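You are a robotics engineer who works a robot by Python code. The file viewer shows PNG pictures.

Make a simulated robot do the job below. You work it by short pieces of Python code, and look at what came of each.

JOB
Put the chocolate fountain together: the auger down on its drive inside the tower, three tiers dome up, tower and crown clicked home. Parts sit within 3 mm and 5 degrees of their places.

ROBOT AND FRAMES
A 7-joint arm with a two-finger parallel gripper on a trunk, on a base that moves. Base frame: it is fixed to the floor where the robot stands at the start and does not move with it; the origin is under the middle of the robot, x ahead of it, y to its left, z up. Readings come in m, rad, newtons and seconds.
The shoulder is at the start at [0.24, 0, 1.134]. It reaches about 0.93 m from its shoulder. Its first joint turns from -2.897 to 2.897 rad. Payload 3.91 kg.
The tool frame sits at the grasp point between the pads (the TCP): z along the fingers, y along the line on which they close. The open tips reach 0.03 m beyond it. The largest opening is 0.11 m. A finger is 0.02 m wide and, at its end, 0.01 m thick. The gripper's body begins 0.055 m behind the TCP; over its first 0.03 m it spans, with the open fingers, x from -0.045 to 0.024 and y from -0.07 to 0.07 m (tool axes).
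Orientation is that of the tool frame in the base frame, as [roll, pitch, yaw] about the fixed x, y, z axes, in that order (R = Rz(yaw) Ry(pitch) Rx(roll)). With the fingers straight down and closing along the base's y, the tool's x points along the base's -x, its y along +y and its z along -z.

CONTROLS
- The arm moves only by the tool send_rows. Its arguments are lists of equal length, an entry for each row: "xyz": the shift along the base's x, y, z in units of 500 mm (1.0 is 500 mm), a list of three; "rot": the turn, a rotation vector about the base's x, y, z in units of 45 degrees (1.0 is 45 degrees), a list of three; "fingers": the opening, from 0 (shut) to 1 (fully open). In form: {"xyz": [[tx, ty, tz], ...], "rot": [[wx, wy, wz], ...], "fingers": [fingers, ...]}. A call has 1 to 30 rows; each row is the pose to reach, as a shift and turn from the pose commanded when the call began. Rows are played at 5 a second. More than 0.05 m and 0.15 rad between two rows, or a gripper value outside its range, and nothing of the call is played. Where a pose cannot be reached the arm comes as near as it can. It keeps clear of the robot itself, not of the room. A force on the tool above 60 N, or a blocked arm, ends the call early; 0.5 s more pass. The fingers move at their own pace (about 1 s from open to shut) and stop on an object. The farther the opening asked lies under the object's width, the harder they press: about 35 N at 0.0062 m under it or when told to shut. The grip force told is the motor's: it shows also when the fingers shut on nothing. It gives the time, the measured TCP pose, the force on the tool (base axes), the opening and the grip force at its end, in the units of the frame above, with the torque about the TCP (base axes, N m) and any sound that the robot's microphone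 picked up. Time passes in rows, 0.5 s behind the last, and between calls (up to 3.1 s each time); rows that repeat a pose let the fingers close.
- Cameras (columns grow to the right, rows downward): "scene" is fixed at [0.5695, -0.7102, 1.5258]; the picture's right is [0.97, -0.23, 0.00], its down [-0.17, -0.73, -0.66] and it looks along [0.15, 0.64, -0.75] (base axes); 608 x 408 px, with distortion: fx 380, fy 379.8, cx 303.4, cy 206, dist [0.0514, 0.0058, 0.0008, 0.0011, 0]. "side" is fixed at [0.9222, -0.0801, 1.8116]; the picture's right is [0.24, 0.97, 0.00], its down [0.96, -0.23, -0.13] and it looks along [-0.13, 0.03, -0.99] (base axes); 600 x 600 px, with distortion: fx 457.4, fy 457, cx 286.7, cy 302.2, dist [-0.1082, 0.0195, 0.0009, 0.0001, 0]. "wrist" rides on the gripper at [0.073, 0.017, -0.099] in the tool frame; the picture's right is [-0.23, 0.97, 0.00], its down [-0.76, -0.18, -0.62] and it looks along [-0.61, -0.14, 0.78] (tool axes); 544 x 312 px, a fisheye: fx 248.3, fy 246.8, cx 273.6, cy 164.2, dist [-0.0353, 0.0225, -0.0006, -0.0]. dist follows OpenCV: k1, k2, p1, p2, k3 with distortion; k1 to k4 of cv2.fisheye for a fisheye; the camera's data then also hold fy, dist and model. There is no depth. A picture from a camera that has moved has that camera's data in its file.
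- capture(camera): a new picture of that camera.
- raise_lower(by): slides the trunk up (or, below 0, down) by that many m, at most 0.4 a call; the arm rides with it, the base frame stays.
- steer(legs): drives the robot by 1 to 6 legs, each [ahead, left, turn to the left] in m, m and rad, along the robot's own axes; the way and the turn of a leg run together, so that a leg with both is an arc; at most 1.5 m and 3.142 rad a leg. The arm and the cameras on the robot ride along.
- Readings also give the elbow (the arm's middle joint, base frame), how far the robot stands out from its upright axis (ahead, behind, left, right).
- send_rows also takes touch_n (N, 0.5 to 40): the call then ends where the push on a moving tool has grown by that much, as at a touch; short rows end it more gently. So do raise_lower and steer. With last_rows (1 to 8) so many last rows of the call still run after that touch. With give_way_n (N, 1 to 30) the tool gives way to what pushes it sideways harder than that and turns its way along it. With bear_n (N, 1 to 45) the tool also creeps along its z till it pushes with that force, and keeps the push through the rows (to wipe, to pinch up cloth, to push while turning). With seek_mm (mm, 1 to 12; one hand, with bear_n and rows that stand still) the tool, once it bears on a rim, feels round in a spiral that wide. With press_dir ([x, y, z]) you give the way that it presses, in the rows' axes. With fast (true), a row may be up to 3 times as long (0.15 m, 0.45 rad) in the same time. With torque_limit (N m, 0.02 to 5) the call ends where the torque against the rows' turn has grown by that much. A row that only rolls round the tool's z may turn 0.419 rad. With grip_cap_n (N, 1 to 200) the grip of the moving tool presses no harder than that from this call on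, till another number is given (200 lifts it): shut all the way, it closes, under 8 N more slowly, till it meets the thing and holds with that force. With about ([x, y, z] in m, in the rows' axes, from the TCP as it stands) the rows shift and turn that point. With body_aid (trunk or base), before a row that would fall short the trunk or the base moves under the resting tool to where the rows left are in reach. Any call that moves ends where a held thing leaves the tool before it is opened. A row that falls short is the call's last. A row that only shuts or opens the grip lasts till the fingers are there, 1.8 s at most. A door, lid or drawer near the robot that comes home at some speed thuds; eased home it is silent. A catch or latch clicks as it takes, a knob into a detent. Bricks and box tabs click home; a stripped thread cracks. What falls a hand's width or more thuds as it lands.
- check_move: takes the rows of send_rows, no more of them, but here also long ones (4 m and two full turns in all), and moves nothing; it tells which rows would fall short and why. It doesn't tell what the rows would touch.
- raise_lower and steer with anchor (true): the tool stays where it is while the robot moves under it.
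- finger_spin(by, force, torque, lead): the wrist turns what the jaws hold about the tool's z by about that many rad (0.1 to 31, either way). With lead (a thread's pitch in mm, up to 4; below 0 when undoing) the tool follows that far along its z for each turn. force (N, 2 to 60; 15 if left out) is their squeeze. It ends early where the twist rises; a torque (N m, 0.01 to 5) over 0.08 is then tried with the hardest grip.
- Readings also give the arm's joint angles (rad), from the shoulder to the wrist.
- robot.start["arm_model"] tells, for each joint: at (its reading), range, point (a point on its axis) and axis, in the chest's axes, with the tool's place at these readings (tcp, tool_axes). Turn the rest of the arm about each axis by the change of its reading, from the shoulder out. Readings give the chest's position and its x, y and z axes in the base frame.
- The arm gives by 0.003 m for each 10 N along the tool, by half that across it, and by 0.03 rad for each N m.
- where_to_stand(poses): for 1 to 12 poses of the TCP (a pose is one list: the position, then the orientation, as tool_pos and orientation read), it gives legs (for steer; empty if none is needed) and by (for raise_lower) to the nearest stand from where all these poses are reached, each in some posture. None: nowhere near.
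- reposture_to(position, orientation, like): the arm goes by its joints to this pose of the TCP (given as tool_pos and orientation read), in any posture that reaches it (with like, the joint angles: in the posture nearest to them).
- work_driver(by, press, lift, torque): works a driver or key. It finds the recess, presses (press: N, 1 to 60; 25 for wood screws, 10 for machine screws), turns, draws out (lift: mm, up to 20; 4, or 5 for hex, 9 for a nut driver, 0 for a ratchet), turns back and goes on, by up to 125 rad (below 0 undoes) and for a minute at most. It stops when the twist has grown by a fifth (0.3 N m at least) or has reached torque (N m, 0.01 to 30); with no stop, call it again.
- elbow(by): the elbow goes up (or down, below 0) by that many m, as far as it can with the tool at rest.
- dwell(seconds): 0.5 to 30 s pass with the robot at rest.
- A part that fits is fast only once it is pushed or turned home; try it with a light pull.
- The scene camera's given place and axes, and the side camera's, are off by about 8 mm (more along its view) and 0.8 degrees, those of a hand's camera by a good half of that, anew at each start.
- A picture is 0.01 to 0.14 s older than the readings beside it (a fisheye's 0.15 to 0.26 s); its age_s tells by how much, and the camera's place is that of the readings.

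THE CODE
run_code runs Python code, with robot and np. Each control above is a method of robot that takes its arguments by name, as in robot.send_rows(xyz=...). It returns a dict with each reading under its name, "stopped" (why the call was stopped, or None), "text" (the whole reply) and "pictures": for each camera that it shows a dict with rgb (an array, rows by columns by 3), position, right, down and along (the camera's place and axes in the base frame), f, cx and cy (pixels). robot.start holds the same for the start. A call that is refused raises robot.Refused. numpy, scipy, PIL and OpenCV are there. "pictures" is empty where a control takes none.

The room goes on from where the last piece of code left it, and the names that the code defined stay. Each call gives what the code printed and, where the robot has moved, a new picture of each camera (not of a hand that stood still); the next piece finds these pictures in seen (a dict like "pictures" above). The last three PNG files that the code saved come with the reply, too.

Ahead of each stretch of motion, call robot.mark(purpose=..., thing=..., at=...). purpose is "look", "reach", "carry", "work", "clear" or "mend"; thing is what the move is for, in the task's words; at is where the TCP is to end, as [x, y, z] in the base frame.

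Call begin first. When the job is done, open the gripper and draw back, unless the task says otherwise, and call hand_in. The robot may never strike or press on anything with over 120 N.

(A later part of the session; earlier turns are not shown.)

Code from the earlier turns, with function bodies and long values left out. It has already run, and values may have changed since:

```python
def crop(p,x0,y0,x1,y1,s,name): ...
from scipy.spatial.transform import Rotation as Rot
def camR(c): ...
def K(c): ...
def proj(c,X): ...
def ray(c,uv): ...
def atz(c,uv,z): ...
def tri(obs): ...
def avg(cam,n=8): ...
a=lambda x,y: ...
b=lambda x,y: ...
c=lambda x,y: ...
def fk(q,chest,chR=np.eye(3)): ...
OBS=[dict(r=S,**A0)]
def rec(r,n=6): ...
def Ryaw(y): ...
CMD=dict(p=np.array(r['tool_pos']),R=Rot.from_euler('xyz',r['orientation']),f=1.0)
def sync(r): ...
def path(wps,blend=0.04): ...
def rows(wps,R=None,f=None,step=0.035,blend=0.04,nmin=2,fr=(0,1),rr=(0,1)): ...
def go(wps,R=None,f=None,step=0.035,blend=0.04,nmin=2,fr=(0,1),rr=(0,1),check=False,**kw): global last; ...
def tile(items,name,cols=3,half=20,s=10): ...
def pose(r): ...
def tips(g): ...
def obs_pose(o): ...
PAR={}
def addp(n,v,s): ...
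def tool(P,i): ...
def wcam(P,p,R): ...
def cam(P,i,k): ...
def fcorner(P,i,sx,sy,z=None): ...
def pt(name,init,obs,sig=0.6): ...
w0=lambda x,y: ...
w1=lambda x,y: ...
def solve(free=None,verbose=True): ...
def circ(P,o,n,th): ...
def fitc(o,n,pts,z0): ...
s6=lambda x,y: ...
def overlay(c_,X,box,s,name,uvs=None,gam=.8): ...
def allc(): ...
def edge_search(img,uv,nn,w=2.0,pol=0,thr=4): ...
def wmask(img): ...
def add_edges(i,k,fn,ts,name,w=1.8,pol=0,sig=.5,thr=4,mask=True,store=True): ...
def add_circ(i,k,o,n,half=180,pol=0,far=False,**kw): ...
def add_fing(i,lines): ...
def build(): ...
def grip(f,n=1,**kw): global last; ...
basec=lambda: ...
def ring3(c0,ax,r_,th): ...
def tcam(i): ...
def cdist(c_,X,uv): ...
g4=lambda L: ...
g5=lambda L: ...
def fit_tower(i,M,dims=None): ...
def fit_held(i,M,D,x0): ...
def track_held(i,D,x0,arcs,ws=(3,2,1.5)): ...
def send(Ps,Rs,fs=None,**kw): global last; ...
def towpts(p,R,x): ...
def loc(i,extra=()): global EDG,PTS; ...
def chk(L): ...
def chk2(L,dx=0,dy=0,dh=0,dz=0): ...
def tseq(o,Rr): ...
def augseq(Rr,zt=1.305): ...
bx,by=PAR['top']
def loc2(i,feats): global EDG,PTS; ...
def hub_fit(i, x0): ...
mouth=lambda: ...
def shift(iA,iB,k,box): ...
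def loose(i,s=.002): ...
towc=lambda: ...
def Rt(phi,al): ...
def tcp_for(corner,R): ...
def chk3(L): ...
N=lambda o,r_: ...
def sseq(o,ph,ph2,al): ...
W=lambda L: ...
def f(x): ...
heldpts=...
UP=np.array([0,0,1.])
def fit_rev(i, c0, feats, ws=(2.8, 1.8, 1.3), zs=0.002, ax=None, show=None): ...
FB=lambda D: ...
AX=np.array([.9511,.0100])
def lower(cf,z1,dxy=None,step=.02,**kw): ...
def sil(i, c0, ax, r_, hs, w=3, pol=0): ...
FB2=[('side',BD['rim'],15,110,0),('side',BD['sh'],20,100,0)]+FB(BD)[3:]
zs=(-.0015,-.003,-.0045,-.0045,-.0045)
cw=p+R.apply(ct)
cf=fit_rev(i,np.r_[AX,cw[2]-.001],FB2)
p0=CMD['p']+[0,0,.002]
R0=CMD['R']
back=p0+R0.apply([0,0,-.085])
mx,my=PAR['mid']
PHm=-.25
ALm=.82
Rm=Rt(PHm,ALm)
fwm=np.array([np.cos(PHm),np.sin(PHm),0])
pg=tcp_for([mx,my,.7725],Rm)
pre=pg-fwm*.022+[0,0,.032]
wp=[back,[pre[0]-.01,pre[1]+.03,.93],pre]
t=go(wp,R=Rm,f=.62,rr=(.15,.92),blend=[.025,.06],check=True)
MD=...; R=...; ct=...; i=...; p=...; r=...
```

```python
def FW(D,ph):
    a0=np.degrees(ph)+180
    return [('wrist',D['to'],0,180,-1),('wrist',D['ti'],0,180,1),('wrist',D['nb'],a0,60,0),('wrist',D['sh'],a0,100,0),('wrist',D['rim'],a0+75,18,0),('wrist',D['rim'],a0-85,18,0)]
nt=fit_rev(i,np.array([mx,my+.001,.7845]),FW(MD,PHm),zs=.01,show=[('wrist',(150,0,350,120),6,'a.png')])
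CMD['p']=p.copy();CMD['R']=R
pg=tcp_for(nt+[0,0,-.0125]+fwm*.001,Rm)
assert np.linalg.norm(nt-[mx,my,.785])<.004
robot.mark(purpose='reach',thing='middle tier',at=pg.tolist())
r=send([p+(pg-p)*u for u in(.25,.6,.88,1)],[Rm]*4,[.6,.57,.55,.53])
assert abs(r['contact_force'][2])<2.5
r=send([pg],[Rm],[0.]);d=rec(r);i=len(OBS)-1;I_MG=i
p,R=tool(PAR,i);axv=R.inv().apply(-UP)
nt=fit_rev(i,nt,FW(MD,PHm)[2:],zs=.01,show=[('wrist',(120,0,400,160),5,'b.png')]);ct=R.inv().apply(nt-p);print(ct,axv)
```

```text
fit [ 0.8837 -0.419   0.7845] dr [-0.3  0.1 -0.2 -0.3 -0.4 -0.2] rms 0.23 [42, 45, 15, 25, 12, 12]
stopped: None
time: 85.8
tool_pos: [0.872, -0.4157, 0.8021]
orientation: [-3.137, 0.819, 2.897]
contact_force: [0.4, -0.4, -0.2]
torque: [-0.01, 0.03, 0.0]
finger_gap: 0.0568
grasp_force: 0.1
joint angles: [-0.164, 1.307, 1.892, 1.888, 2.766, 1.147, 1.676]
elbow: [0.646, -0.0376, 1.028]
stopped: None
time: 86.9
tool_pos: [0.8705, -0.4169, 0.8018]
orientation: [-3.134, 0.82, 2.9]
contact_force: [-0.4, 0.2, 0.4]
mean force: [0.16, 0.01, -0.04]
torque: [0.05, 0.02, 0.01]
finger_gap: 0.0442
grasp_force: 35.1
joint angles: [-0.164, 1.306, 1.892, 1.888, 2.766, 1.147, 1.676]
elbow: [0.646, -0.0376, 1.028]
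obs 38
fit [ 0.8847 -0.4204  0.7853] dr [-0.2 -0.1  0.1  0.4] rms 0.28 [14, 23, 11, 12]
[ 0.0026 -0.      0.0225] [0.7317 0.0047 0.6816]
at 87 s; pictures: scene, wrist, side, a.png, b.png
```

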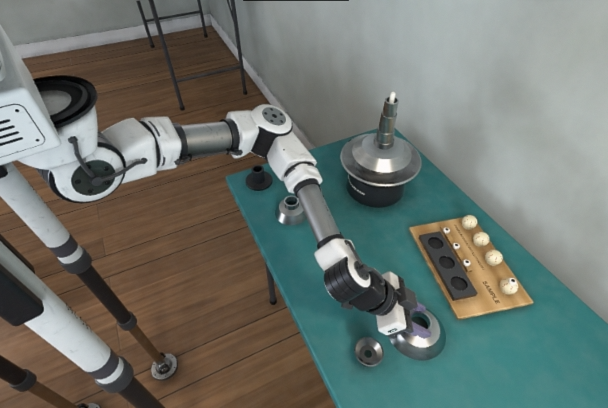

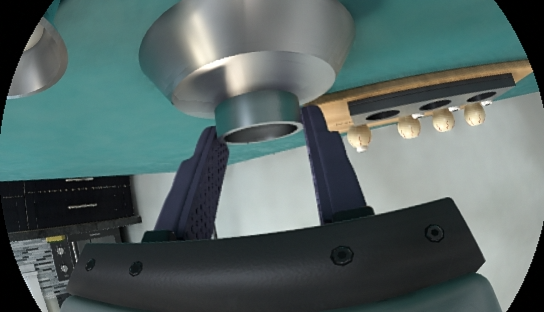

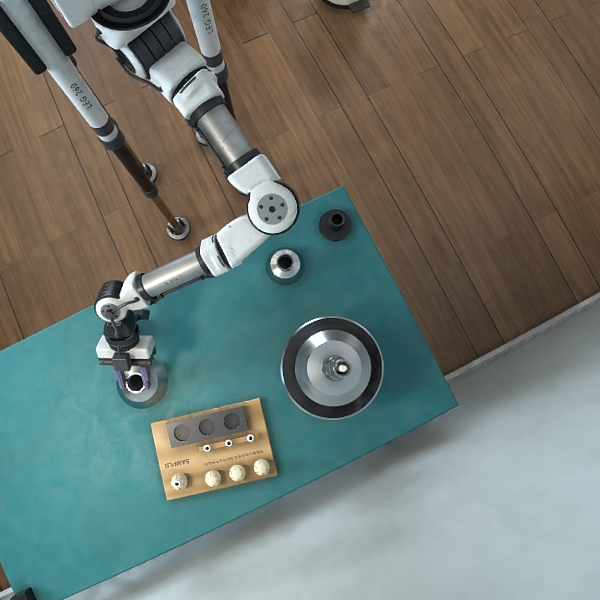

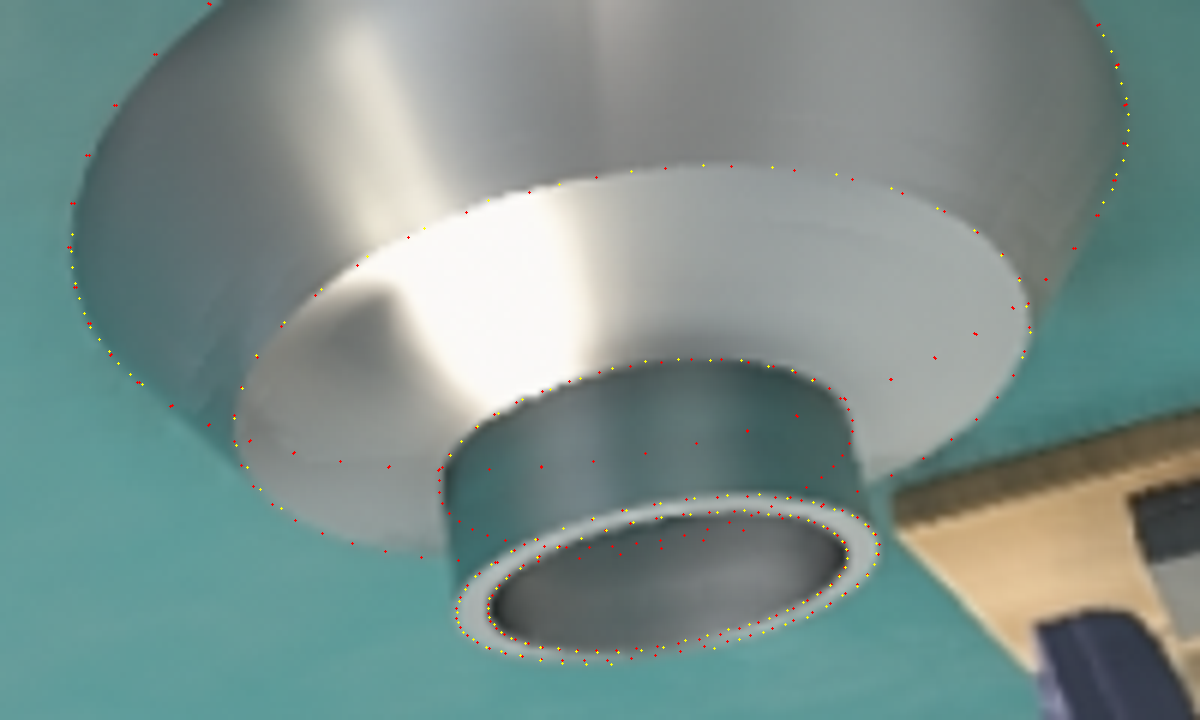

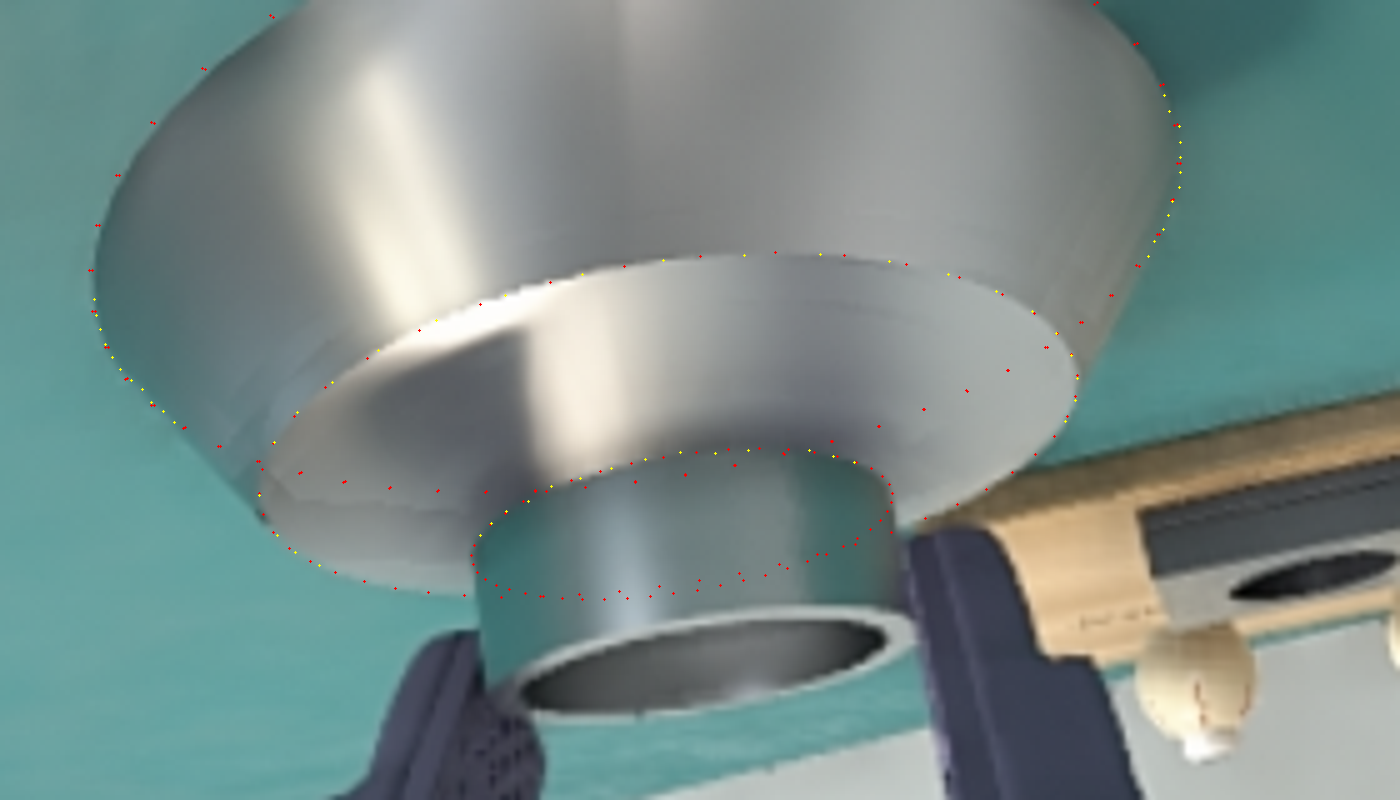

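```python
R2=Rt(.3,ALm);off=R2.apply(ct)
robot.mark(purpose='carry',thing='middle tier',at=(np.r_[AX,.963]-off).tolist())
p0=CMD['p'].copy()
wp=[p0+[0,0,.085],np.array([.915,-.145,1.122])-off,np.r_[AX+[.001,0],1.116]-off]
t=go(wp,R=R2,step=.028,blend=.05,rr=(.1,.9),check=True)
if 'every row' in t['text']:
    r=go(wp,R=R2,step=.028,blend=.05,rr=(.1,.9));d=rec(r);i=len(OBS)-1
    p,R=tool(PAR,i);cw=p+R.apply(ct);print(cw,R.apply(axv))
    overlay(cam(PAR,i,'wrist'),heldpts(i,ct,axv,MD),(120,0,400,160),4,'a.png')
    FM=[('side',MD['rim'],15,110,0),('side',MD['sh'],20,90,0)]+FB(MD)[3:]
    cf=fit_rev(i,cw+[-.001,-.002,-.001],FM,show=[('side',(298,320,398,420),9,'c.png')]);print('off',cf[:2]-AX)
```

```text
every row is in reach
stopped: None
time: 92.2
tool_pos: [0.9391, 0.005, 1.1353]
orientation: [-3.137, 0.816, -2.837]
contact_force: [0.0, 0.1, -0.6]
torque: [0.02, -0.03, 0.05]
finger_gap: 0.0442
grasp_force: 35.3
joint angles: [-0.829, 1.681, 1.295, 1.785, 2.046, 1.304, 2.206]
elbow: [0.4936, 0.135, 1.1834]
joints allow a turn about the tool's z of: [0.873, -5.76]
trunk travel left (down, up): [-0.65, 0.033]
robot x, y, heading: [0.1108, -0.2701, 0.372]
stands out: [0.905, 0.34, 0.34, 0.34]
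chest position: [0.2395, -0.2199, 1.1347]
chest axes: [[0.9321, 0.3623, -0.0001], [-0.3623, 0.9321, 0.0], [0.0001, 0.0, 1.0]]
obs 39
[0.953  0.0099 1.1181] [-0.0039 -0.0001 -1.    ]
fit [0.9522 0.0095 1.1175] dr [ 0.3 -0.  -0.4 -0.1] rms 0.28 [24, 19, 23, 14]
off [ 0.0011 -0.0005]
at 92 s; pictures: scene, wrist, side, a.png, c.png
```

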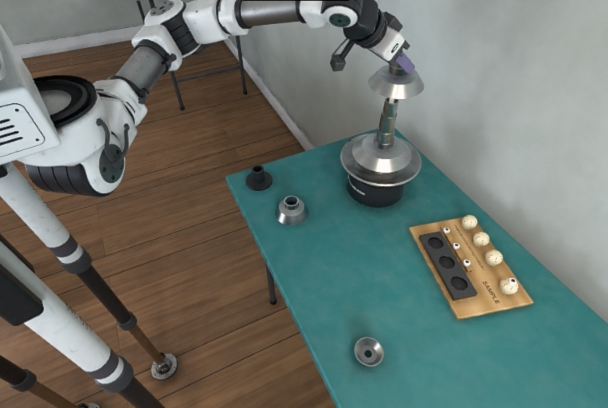

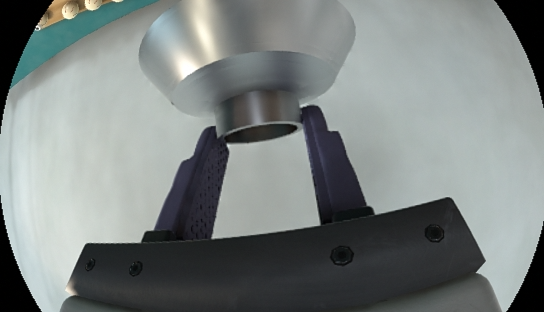

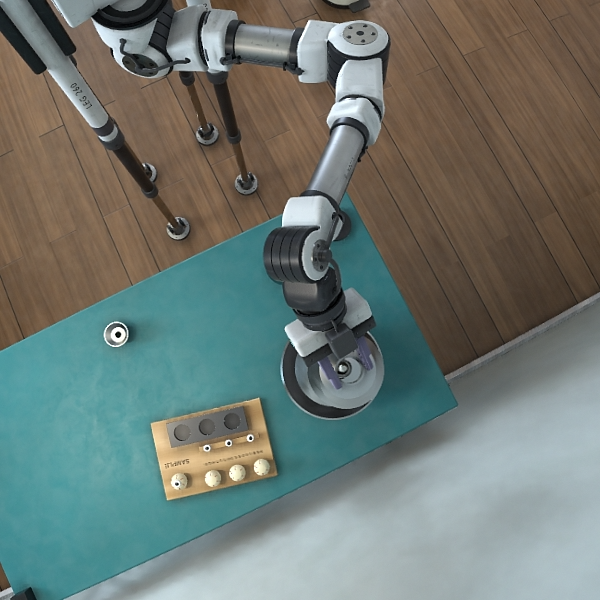

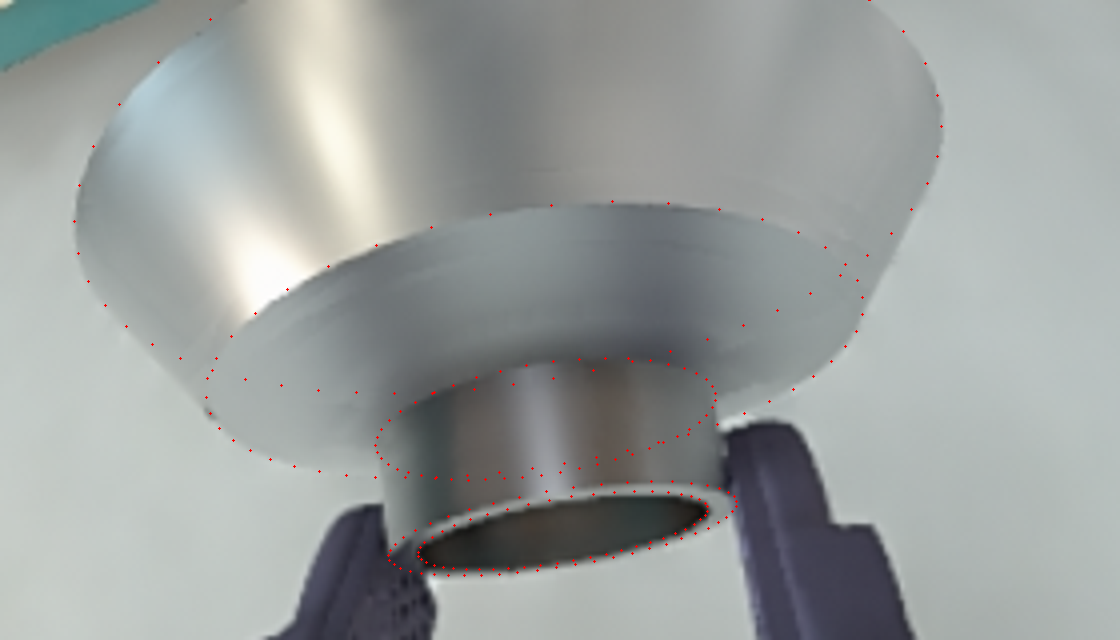

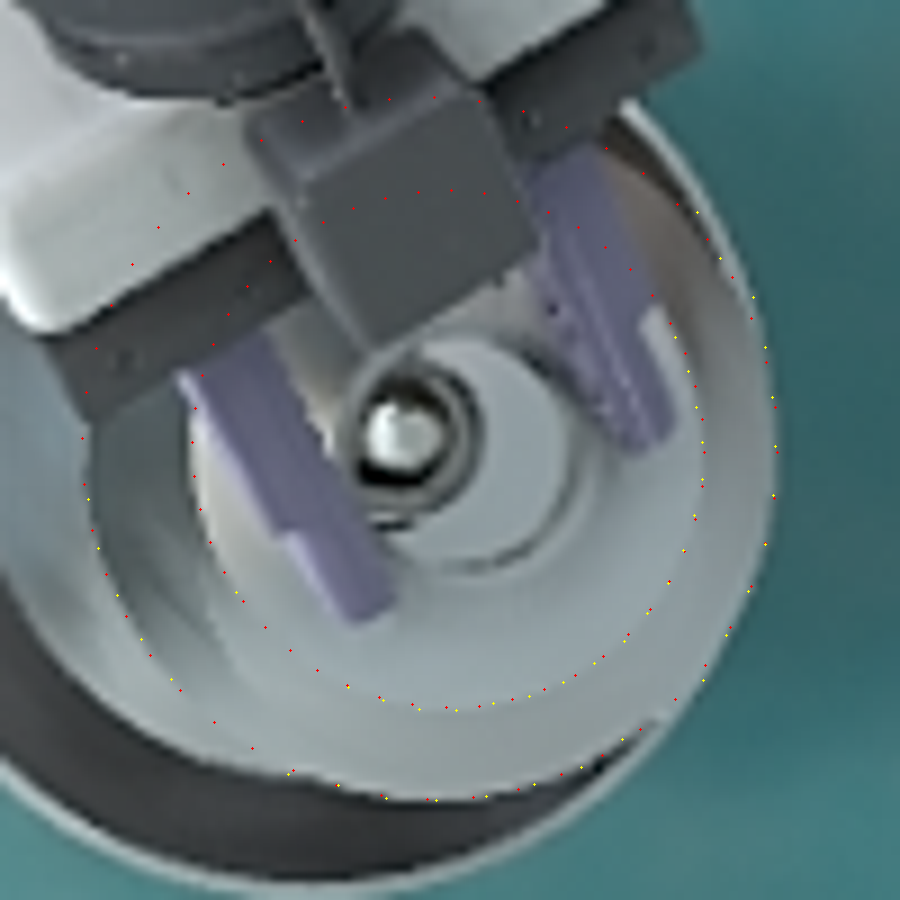

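```python
r=lower(cf,1.0155,dxy=(AX-cf[:2])*[.8,.4],step=.018);d=rec(r);i=len(OBS)-1
p,R=tool(PAR,i);cw=p+R.apply(ct);print(cw)
cf=fit_rev(i,np.r_[AX,cw[2]-.001],FM,show=[('side',(298,320,398,420),9,'c.png')]);print('off',cf[:2]-AX)
xs,u=sil(i,ct,axv,.0158,-np.linspace(.006,.0125,12),w=5,pol=1);print(R.apply(u))
overlay(cam(PAR,i,'wrist'),heldpts(i,ct,axv,MD),(190,80,330,220),8,'a.png')
```

```text
stopped: None
time: 94.1
tool_pos: [0.9397, 0.0072, 1.0335]
orientation: [-3.136, 0.819, -2.836]
contact_force: [0.7, 0.7, -1.0]
torque: [0.03, -0.01, -0.02]
finger_gap: 0.0442
grasp_force: 34.8
joint angles: [-0.859, 1.545, 1.452, 1.859, 2.236, 1.211, 2.122]
elbow: [0.4868, 0.1452, 1.1306]
obs 40
[0.953  0.0108 1.0164]
fit [0.9518 0.0099 1.0151] dr [ 0.3 -0.   0.  -0.3] rms 0.18 [24, 22, 23, 15]
off [ 0.0007 -0.0001]
sil lateral -0.26 r 15.94 rms 0.18 [12, 12]
[-0.1286  0.9917  0.0014]
at 94 s; pictures: scene, wrist, side, c.png, a.png
```

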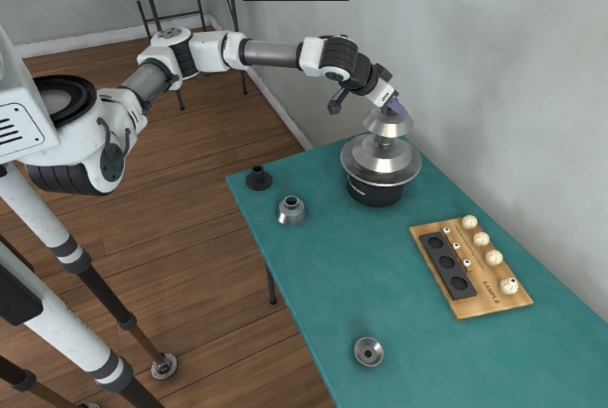

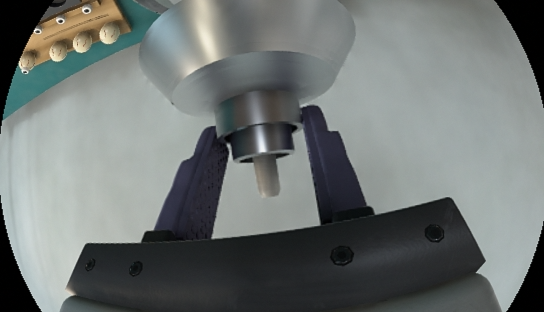

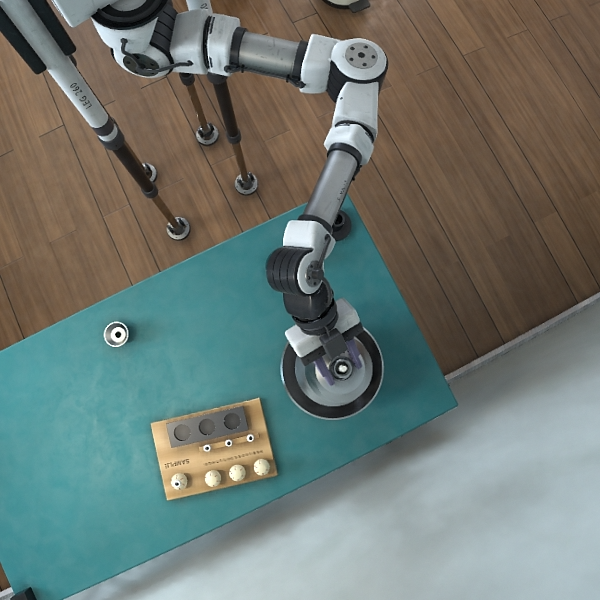

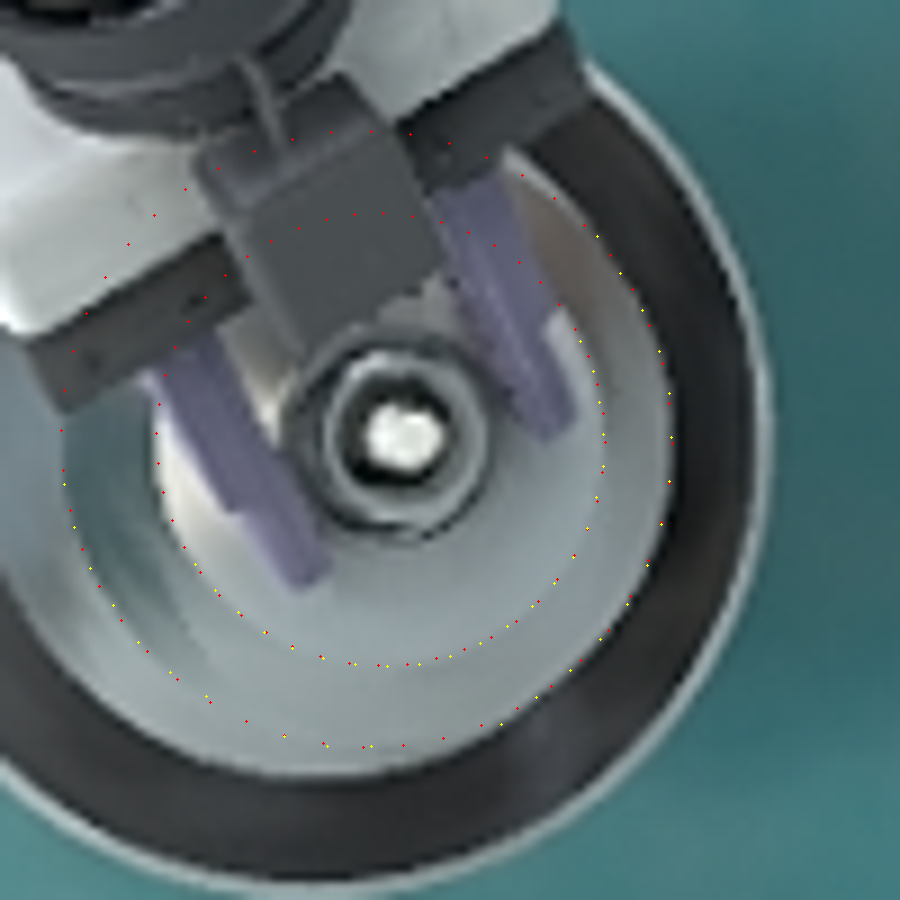

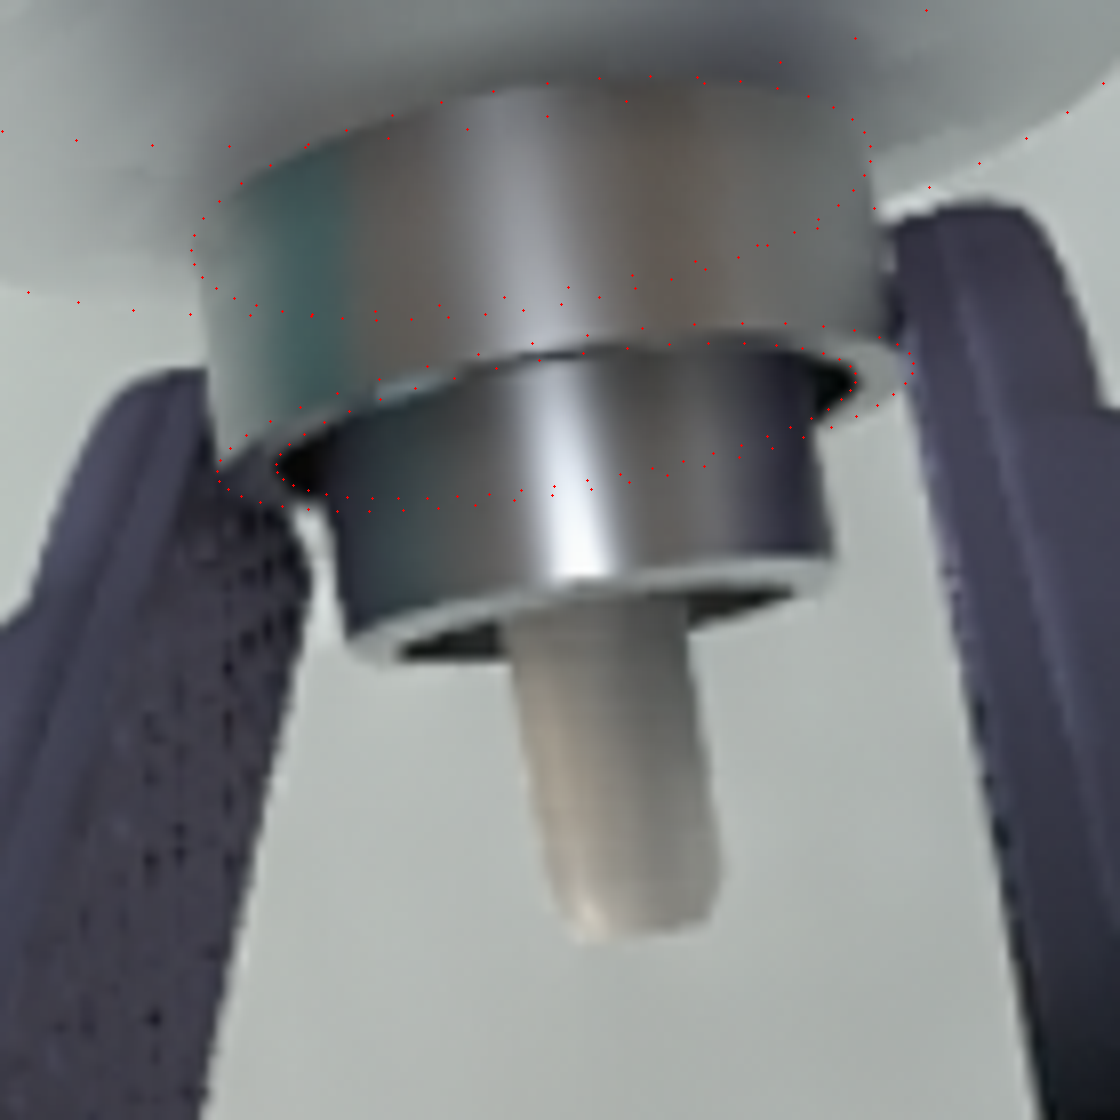

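```python
p0=CMD['p']+[-.0006,-.0002,0];z0=cf[2]
zs=(-.001,-.003,-.006,-.009,-.011,-.011,-.011)
r=send([p0+[0,0,z] for z in zs],[CMD['R']]*len(zs));d=rec(r);i=len(OBS)-1
cf=fit_rev(i,np.r_[AX,z0-.011],FM);print('off',cf[:2]-AX)
if r['mean force'][2]<1:
    p0=CMD['p']+np.r_[np.clip(AX+[.0001,-.0001]-cf[:2],-.0004,.0004),0];D=.9632-(z0-.011)
    zs=list(np.linspace(0,D+.004,7)[1:])+[D+.0015,D-.0005,D-.0025,D-.0025,D-.0025]
    r=send([p0+[-.0002*z/D,0,z] for z in zs],[CMD['R']]*len(zs));d=rec(r);i=len(OBS)-1
    p,R=tool(PAR,i);cw=p+R.apply(ct);print(cw)
    cf=fit_rev(i,np.r_[AX,cw[2]-.001],FM);print('off',cf[:2]-AX)
print('tower shift',shift(27,i,'scene',(386,90,402,108)),'tier in hand',shift(40,i,'wrist',(150,30,350,110)))
```

```text
stopped: None
time: 95.6
tool_pos: [0.9377, 0.0048, 1.0233]
orientation: [-3.137, 0.819, -2.837]
contact_force: [0.6, -0.3, -0.2]
mean force: [-0.13, 0.27, -0.33]
torque: [0.05, 0.02, 0.0]
finger_gap: 0.0442
grasp_force: 35.0
joint angles: [-0.86, 1.511, 1.461, 1.868, 2.271, 1.215, 2.122]
elbow: [0.4864, 0.1444, 1.1173]
heard: pop
obs 41
fit [0.9502 0.0089 1.0044] dr [ 0.9  0.  -0.1 -0.5] rms 0.29 [24, 21, 23, 15]
off [-0.0009 -0.0011]
stopped: None
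time: 97.9
tool_pos: [0.9366, 0.005, 0.9845]
orientation: [-3.138, 0.83, -2.836]
contact_force: [2.6, 1.4, 9.4]
mean force: [1.29, 2.37, 9.67]
torque: [0.12, -0.14, 0.0]
finger_gap: 0.0442
grasp_force: 35.4
joint angles: [-0.869, 1.461, 1.529, 1.873, 2.358, 1.168, 2.089]
elbow: [0.4844, 0.1435, 1.1032]
heard: snap
obs 42
[0.951  0.01   0.9673]
fit [0.9508 0.0096 0.9662] dr [ 0.1  0.   0.1 -0.5] rms 0.18 [22, 22, 25, 16]
off [-0.0003 -0.0004]
tower shift (0.944, array([ 0.43, -0.35])) tier in hand (0.982, array([0.12, 0.05]))
at 98 s; pictures: scene, wrist, side
```

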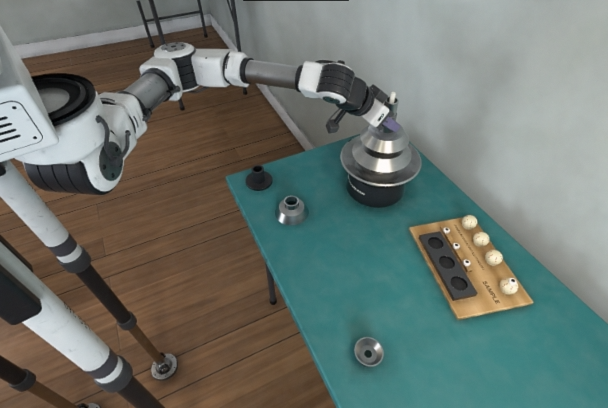

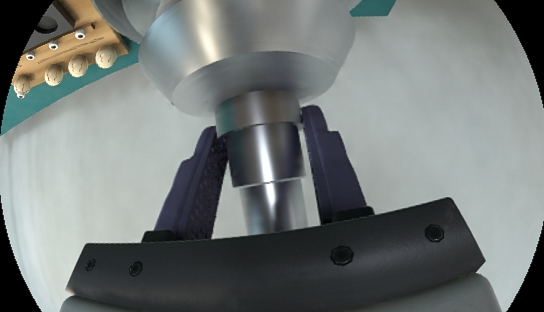

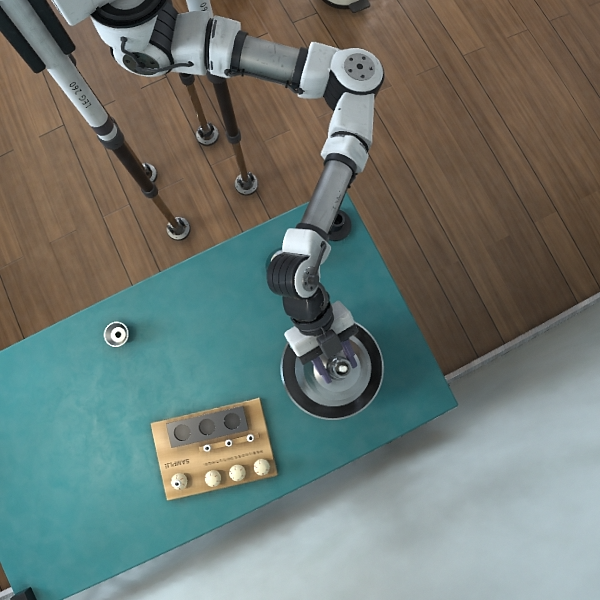

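```python
sx,sy=PAR['small'];p0=CMD['p']+[0,0,.004];R0=CMD['R'];back=p0+R0.apply([0,0,-.08])
for al in(.82,.72):
  for ph in(.3,.6,.9,1.1):
    R_=Rt(ph,al);R2=Rt(.4,al);f_=np.array([np.cos(ph),np.sin(ph),0]);pg=tcp_for([sx,sy,.7725],R_);pre=pg-f_*.022+[0,0,.032]
    print(al,ph,chk3([(back,R0),(np.r_[.78,-.03,.98],Rt((ph+.3)/2,al)),(pre,R_),(pg,R_),(pg+[0,0,.06],R_),(tcp_for([.83,-.01,1.11],R2),R2),(tcp_for([bx,by,1.11],R2),R2),(tcp_for([bx,by,.99],R2),R2)]))
crop(OBS[37]['wrist'],10,0,140,70,9,'a.png')
crop(OBS[42]['scene'],348,330,392,374,20,'b.png')
```

```text
0.82 0.3 would fall short: row 3, 4, 5, 6 (row 3: joint 4 at its end (1 is at the shoulder); short by 0.071 m and 0.0 rad; another posture 
0.82 0.6 would fall short: row 3, 4, 5, 6 (row 3: joint 4, 5 at its end (1 is at the shoulder); short by 0.056 m and 0.035 rad; another pos
0.82 0.9 every row is in reach
0.82 1.1 every row is in reach
0.72 0.3 would fall short: row 3 (row 3: joint 4 at its end (1 is at the shoulder); short by 0.033 m and 0.0 rad; another posture of the ar
0.72 0.6 every row is in reach
0.72 0.9 every row is in reach
0.72 1.1 every row is in reach
at 98 s; pictures: scene, wrist, side, a.png, b.png
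```

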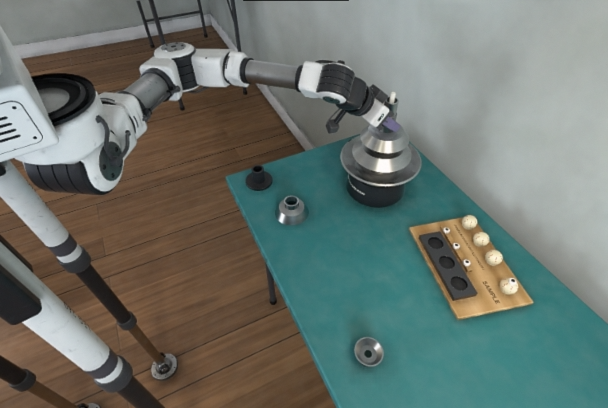

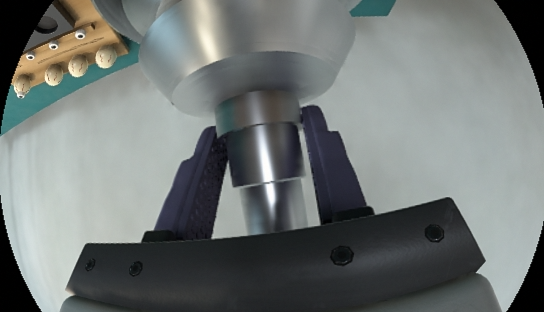

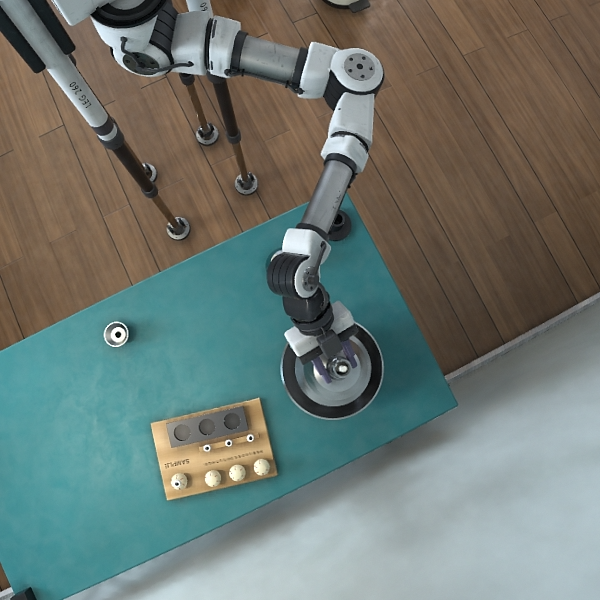

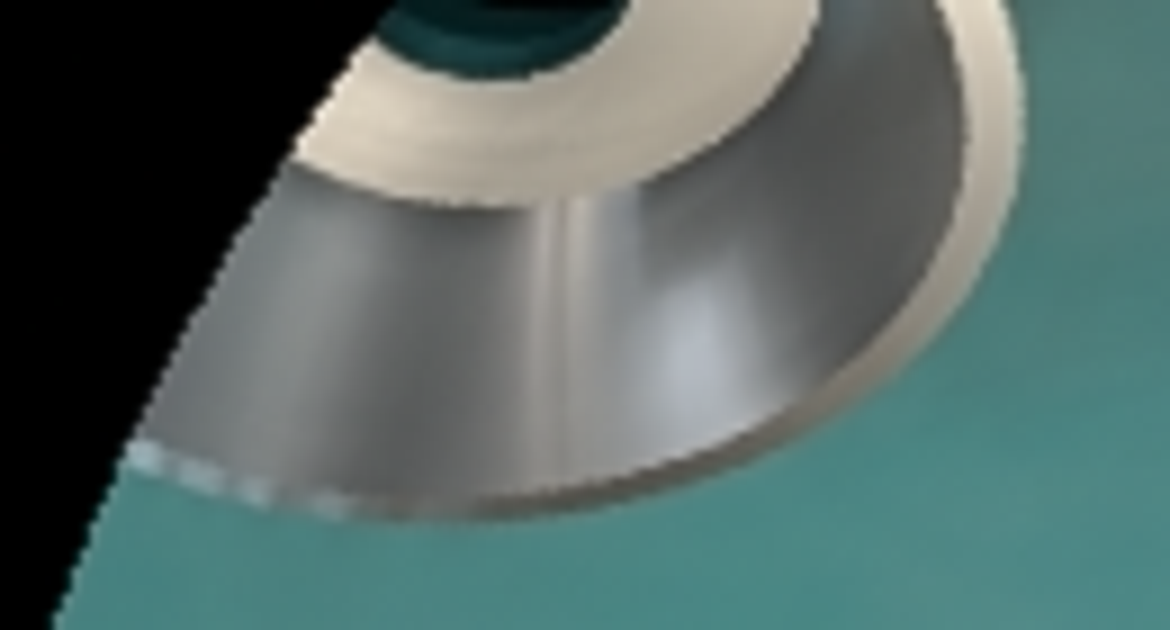

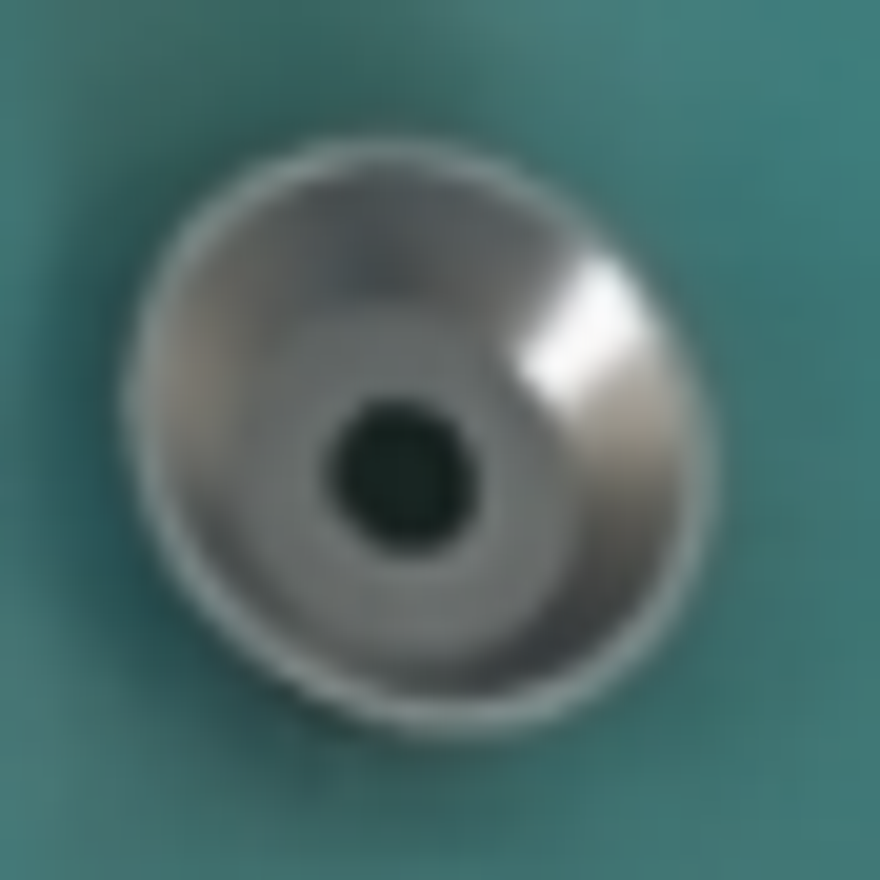

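```python
robot.mark(purpose='clear',thing='middle tier',at=back.tolist())
r=send([p0,p0],[R0]*2,[.25,.6]);assert r['finger_gap']>.06
PHs=.8;ALs=.72;Rs_=Rt(PHs,ALs);fws=np.array([np.cos(PHs),np.sin(PHs),0])
pg=tcp_for([sx,sy,.7725],Rs_);pre=pg-fws*.02+[0,0,.032]
robot.mark(purpose='reach',thing='small tier',at=pg.tolist())
wp=[back,[.73,-.05,.95],pre]
t=go(wp,R=Rs_,f=.56,rr=(.15,.85),blend=[.03,.07],check=True)
if 'every row' in t['text']:
    r=go(wp,R=Rs_,f=.56,rr=(.15,.85),blend=[.03,.07]);d=rec(r);i=len(OBS)-1
    SD=dict(to=(0,.0197),ti=(0,.0161),nb=(.015,.0197),sh=(.0226,.0348),rim=(.0462,.047))
    p,R=tool(PAR,i)
    nt=fit_rev(i,np.array([sx,sy,.785]),FW(SD,PHs),ws=(4,2.5,1.5),zs=.01,show=[('wrist',(150,0,350,140),6,'a.png')])
```

```text
stopped: None
time: 98.8
tool_pos: [0.9372, 0.0042, 0.9843]
orientation: [-3.134, 0.819, -2.834]
contact_force: [-0.5, -0.3, -0.3]
torque: [0.01, 0.0, 0.0]
finger_gap: 0.0664
grasp_force: 0.0
joint angles: [-0.867, 1.464, 1.527, 1.871, 2.344, 1.171, 2.093]
elbow: [0.4831, 0.142, 1.1012]
every row is in reach
stopped: None
time: 101.8
tool_pos: [0.6738, -0.0524, 0.8361]
orientation: [-3.137, 0.721, -2.336]
contact_force: [-1.1, -0.9, 1.1]
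torque: [-0.04, -0.04, 0.0]
finger_gap: 0.0631
grasp_force: 0.1
joint angles: [-1.026, 1.489, 2.094, 2.519, 2.702, 1.67, 1.094]
elbow: [0.4216, 0.1615, 1.0832]
joints allow a turn about the tool's z of: [2.618, -4.363]
trunk travel left (down, up): [-0.65, 0.033]
robot x, y, heading: [0.1108, -0.2701, 0.372]
stands out: [0.647, 0.34, 0.359, 0.34]
chest position: [0.2389, -0.2207, 1.1342]
chest axes: [[0.9321, 0.3623, 0.0], [-0.3623, 0.9321, 0.0], [0.0, 0.0, 1.0]]
obs 43
fit [ 0.6938 -0.0286  0.7831] dr [-0.2  0.1  0.  -0.2 -0.3 -3.5] rms 0.34 [45, 45, 15, 23, 12, 9]
at 102 s; pictures: scene, wrist, side, a.png
```

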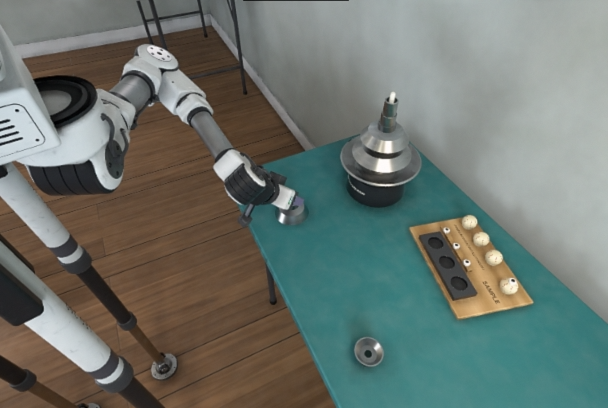

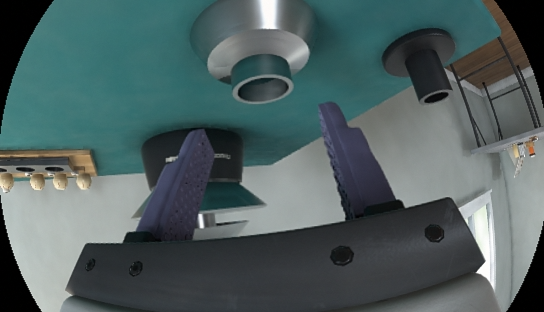

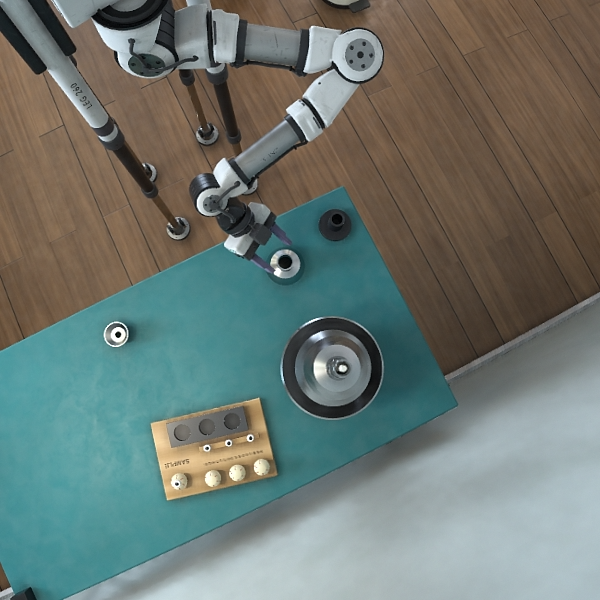

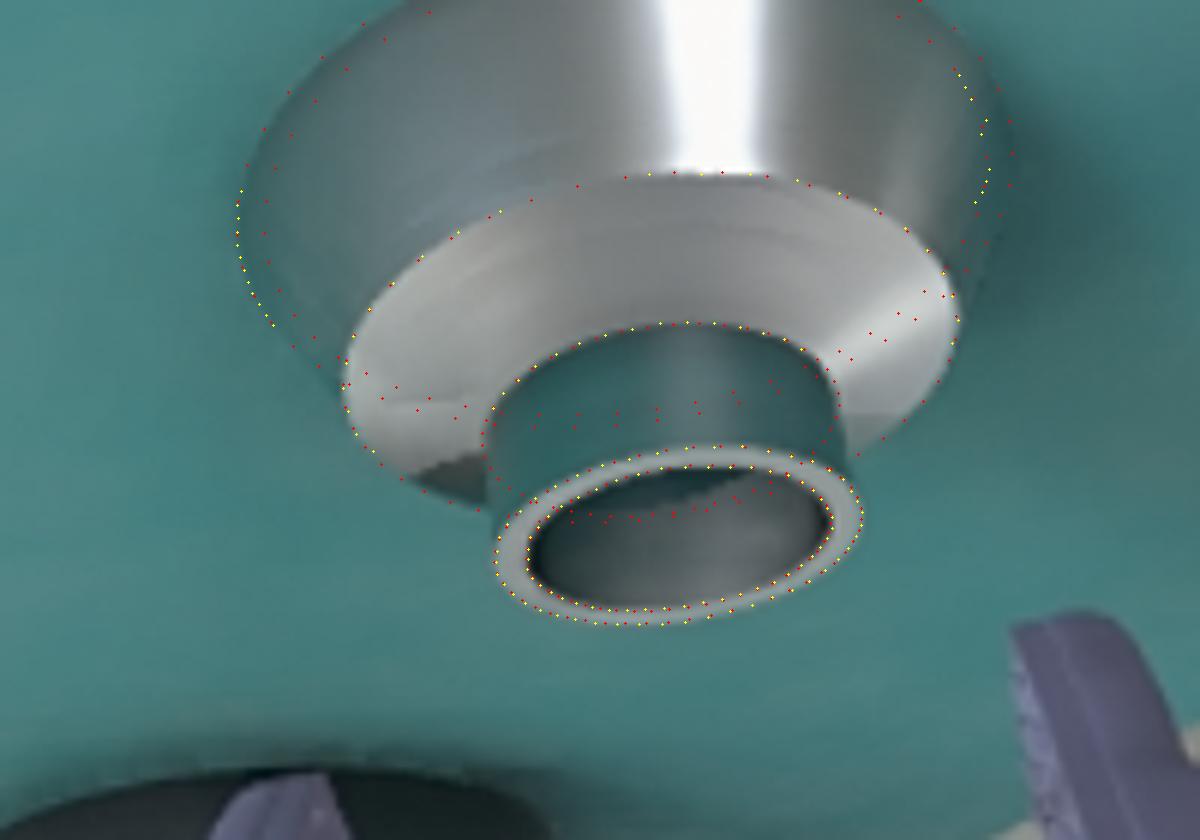

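```python
CMD['p']=p.copy();CMD['R']=Rot.concatenate([R,CMD['R']]).mean()
pg=tcp_for(nt+[0,0,-.0125]+fws*.001,Rs_)
robot.mark(purpose='reach',thing='small tier',at=pg.tolist())
r=send([p+(pg-p)*u for u in(.25,.6,.88,1)],[Rs_]*4,[.54,.52,.5,.48])
assert abs(r['contact_force'][2])<2.5
r=send([pg],[Rs_],[0.]);d=rec(r);i=len(OBS)-1;I_SG=i
assert .036<r['finger_gap']<.041
p,R=tool(PAR,i);axv=R.inv().apply(-UP)
nt=fit_rev(i,nt,FW(SD,PHs)[1:5],ws=(4,2.5,1.5),zs=.01,show=[('wrist',(150,0,370,160),5,'b.png')]);ct=R.inv().apply(nt-p);print(ct,axv)
assert np.linalg.norm(ct-[.0025,0,.021])<.004
R2=Rt(.4,ALs);off=R2.apply(ct)
robot.mark(purpose='carry',thing='small tier',at=(np.r_[AX,1.012]-off).tolist())
p0=CMD['p'].copy()
wp=[p0+[0,0,.06],np.array([.835,-.008,1.12])-off,np.r_[AX,1.114]-off]
t=go(wp,R=R2,step=.028,blend=.045,rr=(.3,.95),check=True)
if 'every row' in t['text']:
    r=go(wp,R=R2,step=.028,blend=.045,rr=(.3,.95));d=rec(r);i=len(OBS)-1
    p,R=tool(PAR,i);cw=p+R.apply(ct);print(cw,R.apply(axv))
    overlay(cam(PAR,i,'wrist'),heldpts(i,ct,axv,SD),(120,0,400,160),4,'a.png')
    FS=[('side',SD['rim'],20,100,0),('side',SD['sh'],22,75,0)]+FB(SD)[3:]
    cf=fit_rev(i,cw+[-.001,-.001,-.001],FS,show=[('side',(308,330,388,410),12,'c.png')]);print('off',cf[:2]-AX)
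```

```text
stopped: None
time: 103.1
tool_pos: [0.6851, -0.0374, 0.7986]
orientation: [-3.139, 0.719, -2.336]
contact_force: [-0.4, 0.3, 0.5]
torque: [0.02, 0.02, 0.03]
finger_gap: 0.0532
grasp_force: 0.2
joint angles: [-1.023, 1.47, 2.175, 2.423, 2.773, 1.578, 1.093]
elbow: [0.4214, 0.165, 1.0821]
stopped: None
time: 104.1
tool_pos: [0.6853, -0.0371, 0.7988]
orientation: [-3.139, 0.721, -2.336]
contact_force: [-0.6, 0.7, 0.0]
mean force: [0.18, -0.16, 0.49]
torque: [-0.03, -0.01, -0.03]
finger_gap: 0.0379
grasp_force: 35.6
joint angles: [-1.023, 1.47, 2.175, 2.423, 2.773, 1.578, 1.093]
elbow: [0.4214, 0.165, 1.0821]
obs 44
fit [ 0.6936 -0.0284  0.785 ] dr [-0.1  0.2 -0.4 -0.3] rms 0.19 [42, 14, 24, 11]
[0.0002 0.0001 0.0186] [0.6605 0.0021 0.7508]
every row is in reach
stopped: None
time: 108.3
tool_pos: [0.9378, 0.0055, 1.1299]
orientation: [-3.14, 0.717, -2.74]
contact_force: [-0.1, 0.3, -0.8]
torque: [-0.03, 0.0, -0.01]
finger_gap: 0.0384
grasp_force: 35.0
joint angles: [-0.791, 1.785, 1.375, 1.719, 1.93, 1.333, 2.119]
elbow: [0.5017, 0.1237, 1.2161]
joints allow a turn about the tool's z of: [0.873, -5.76]
trunk travel left (down, up): [-0.65, 0.033]
robot x, y, heading: [0.1108, -0.2701, 0.372]
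stands out: [0.903, 0.34, 0.34, 0.34]
chest position: [0.2388, -0.2187, 1.1358]
chest axes: [[0.932, 0.3623, -0.0001], [-0.3623, 0.932, 0.0], [0.0001, 0.0, 1.0]]
obs 45
[0.95   0.0097 1.1149] [-0.0034 -0.0003 -1.    ]
fit [0.9506 0.0098 1.1121] dr [ 0.  -0.  -0.5  0. ] rms 0.27 [22, 13, 25, 14]
off [-0.0005 -0.0002]
at 108 s; pictures: scene, wrist, side, b.png, a.png, c.png
```

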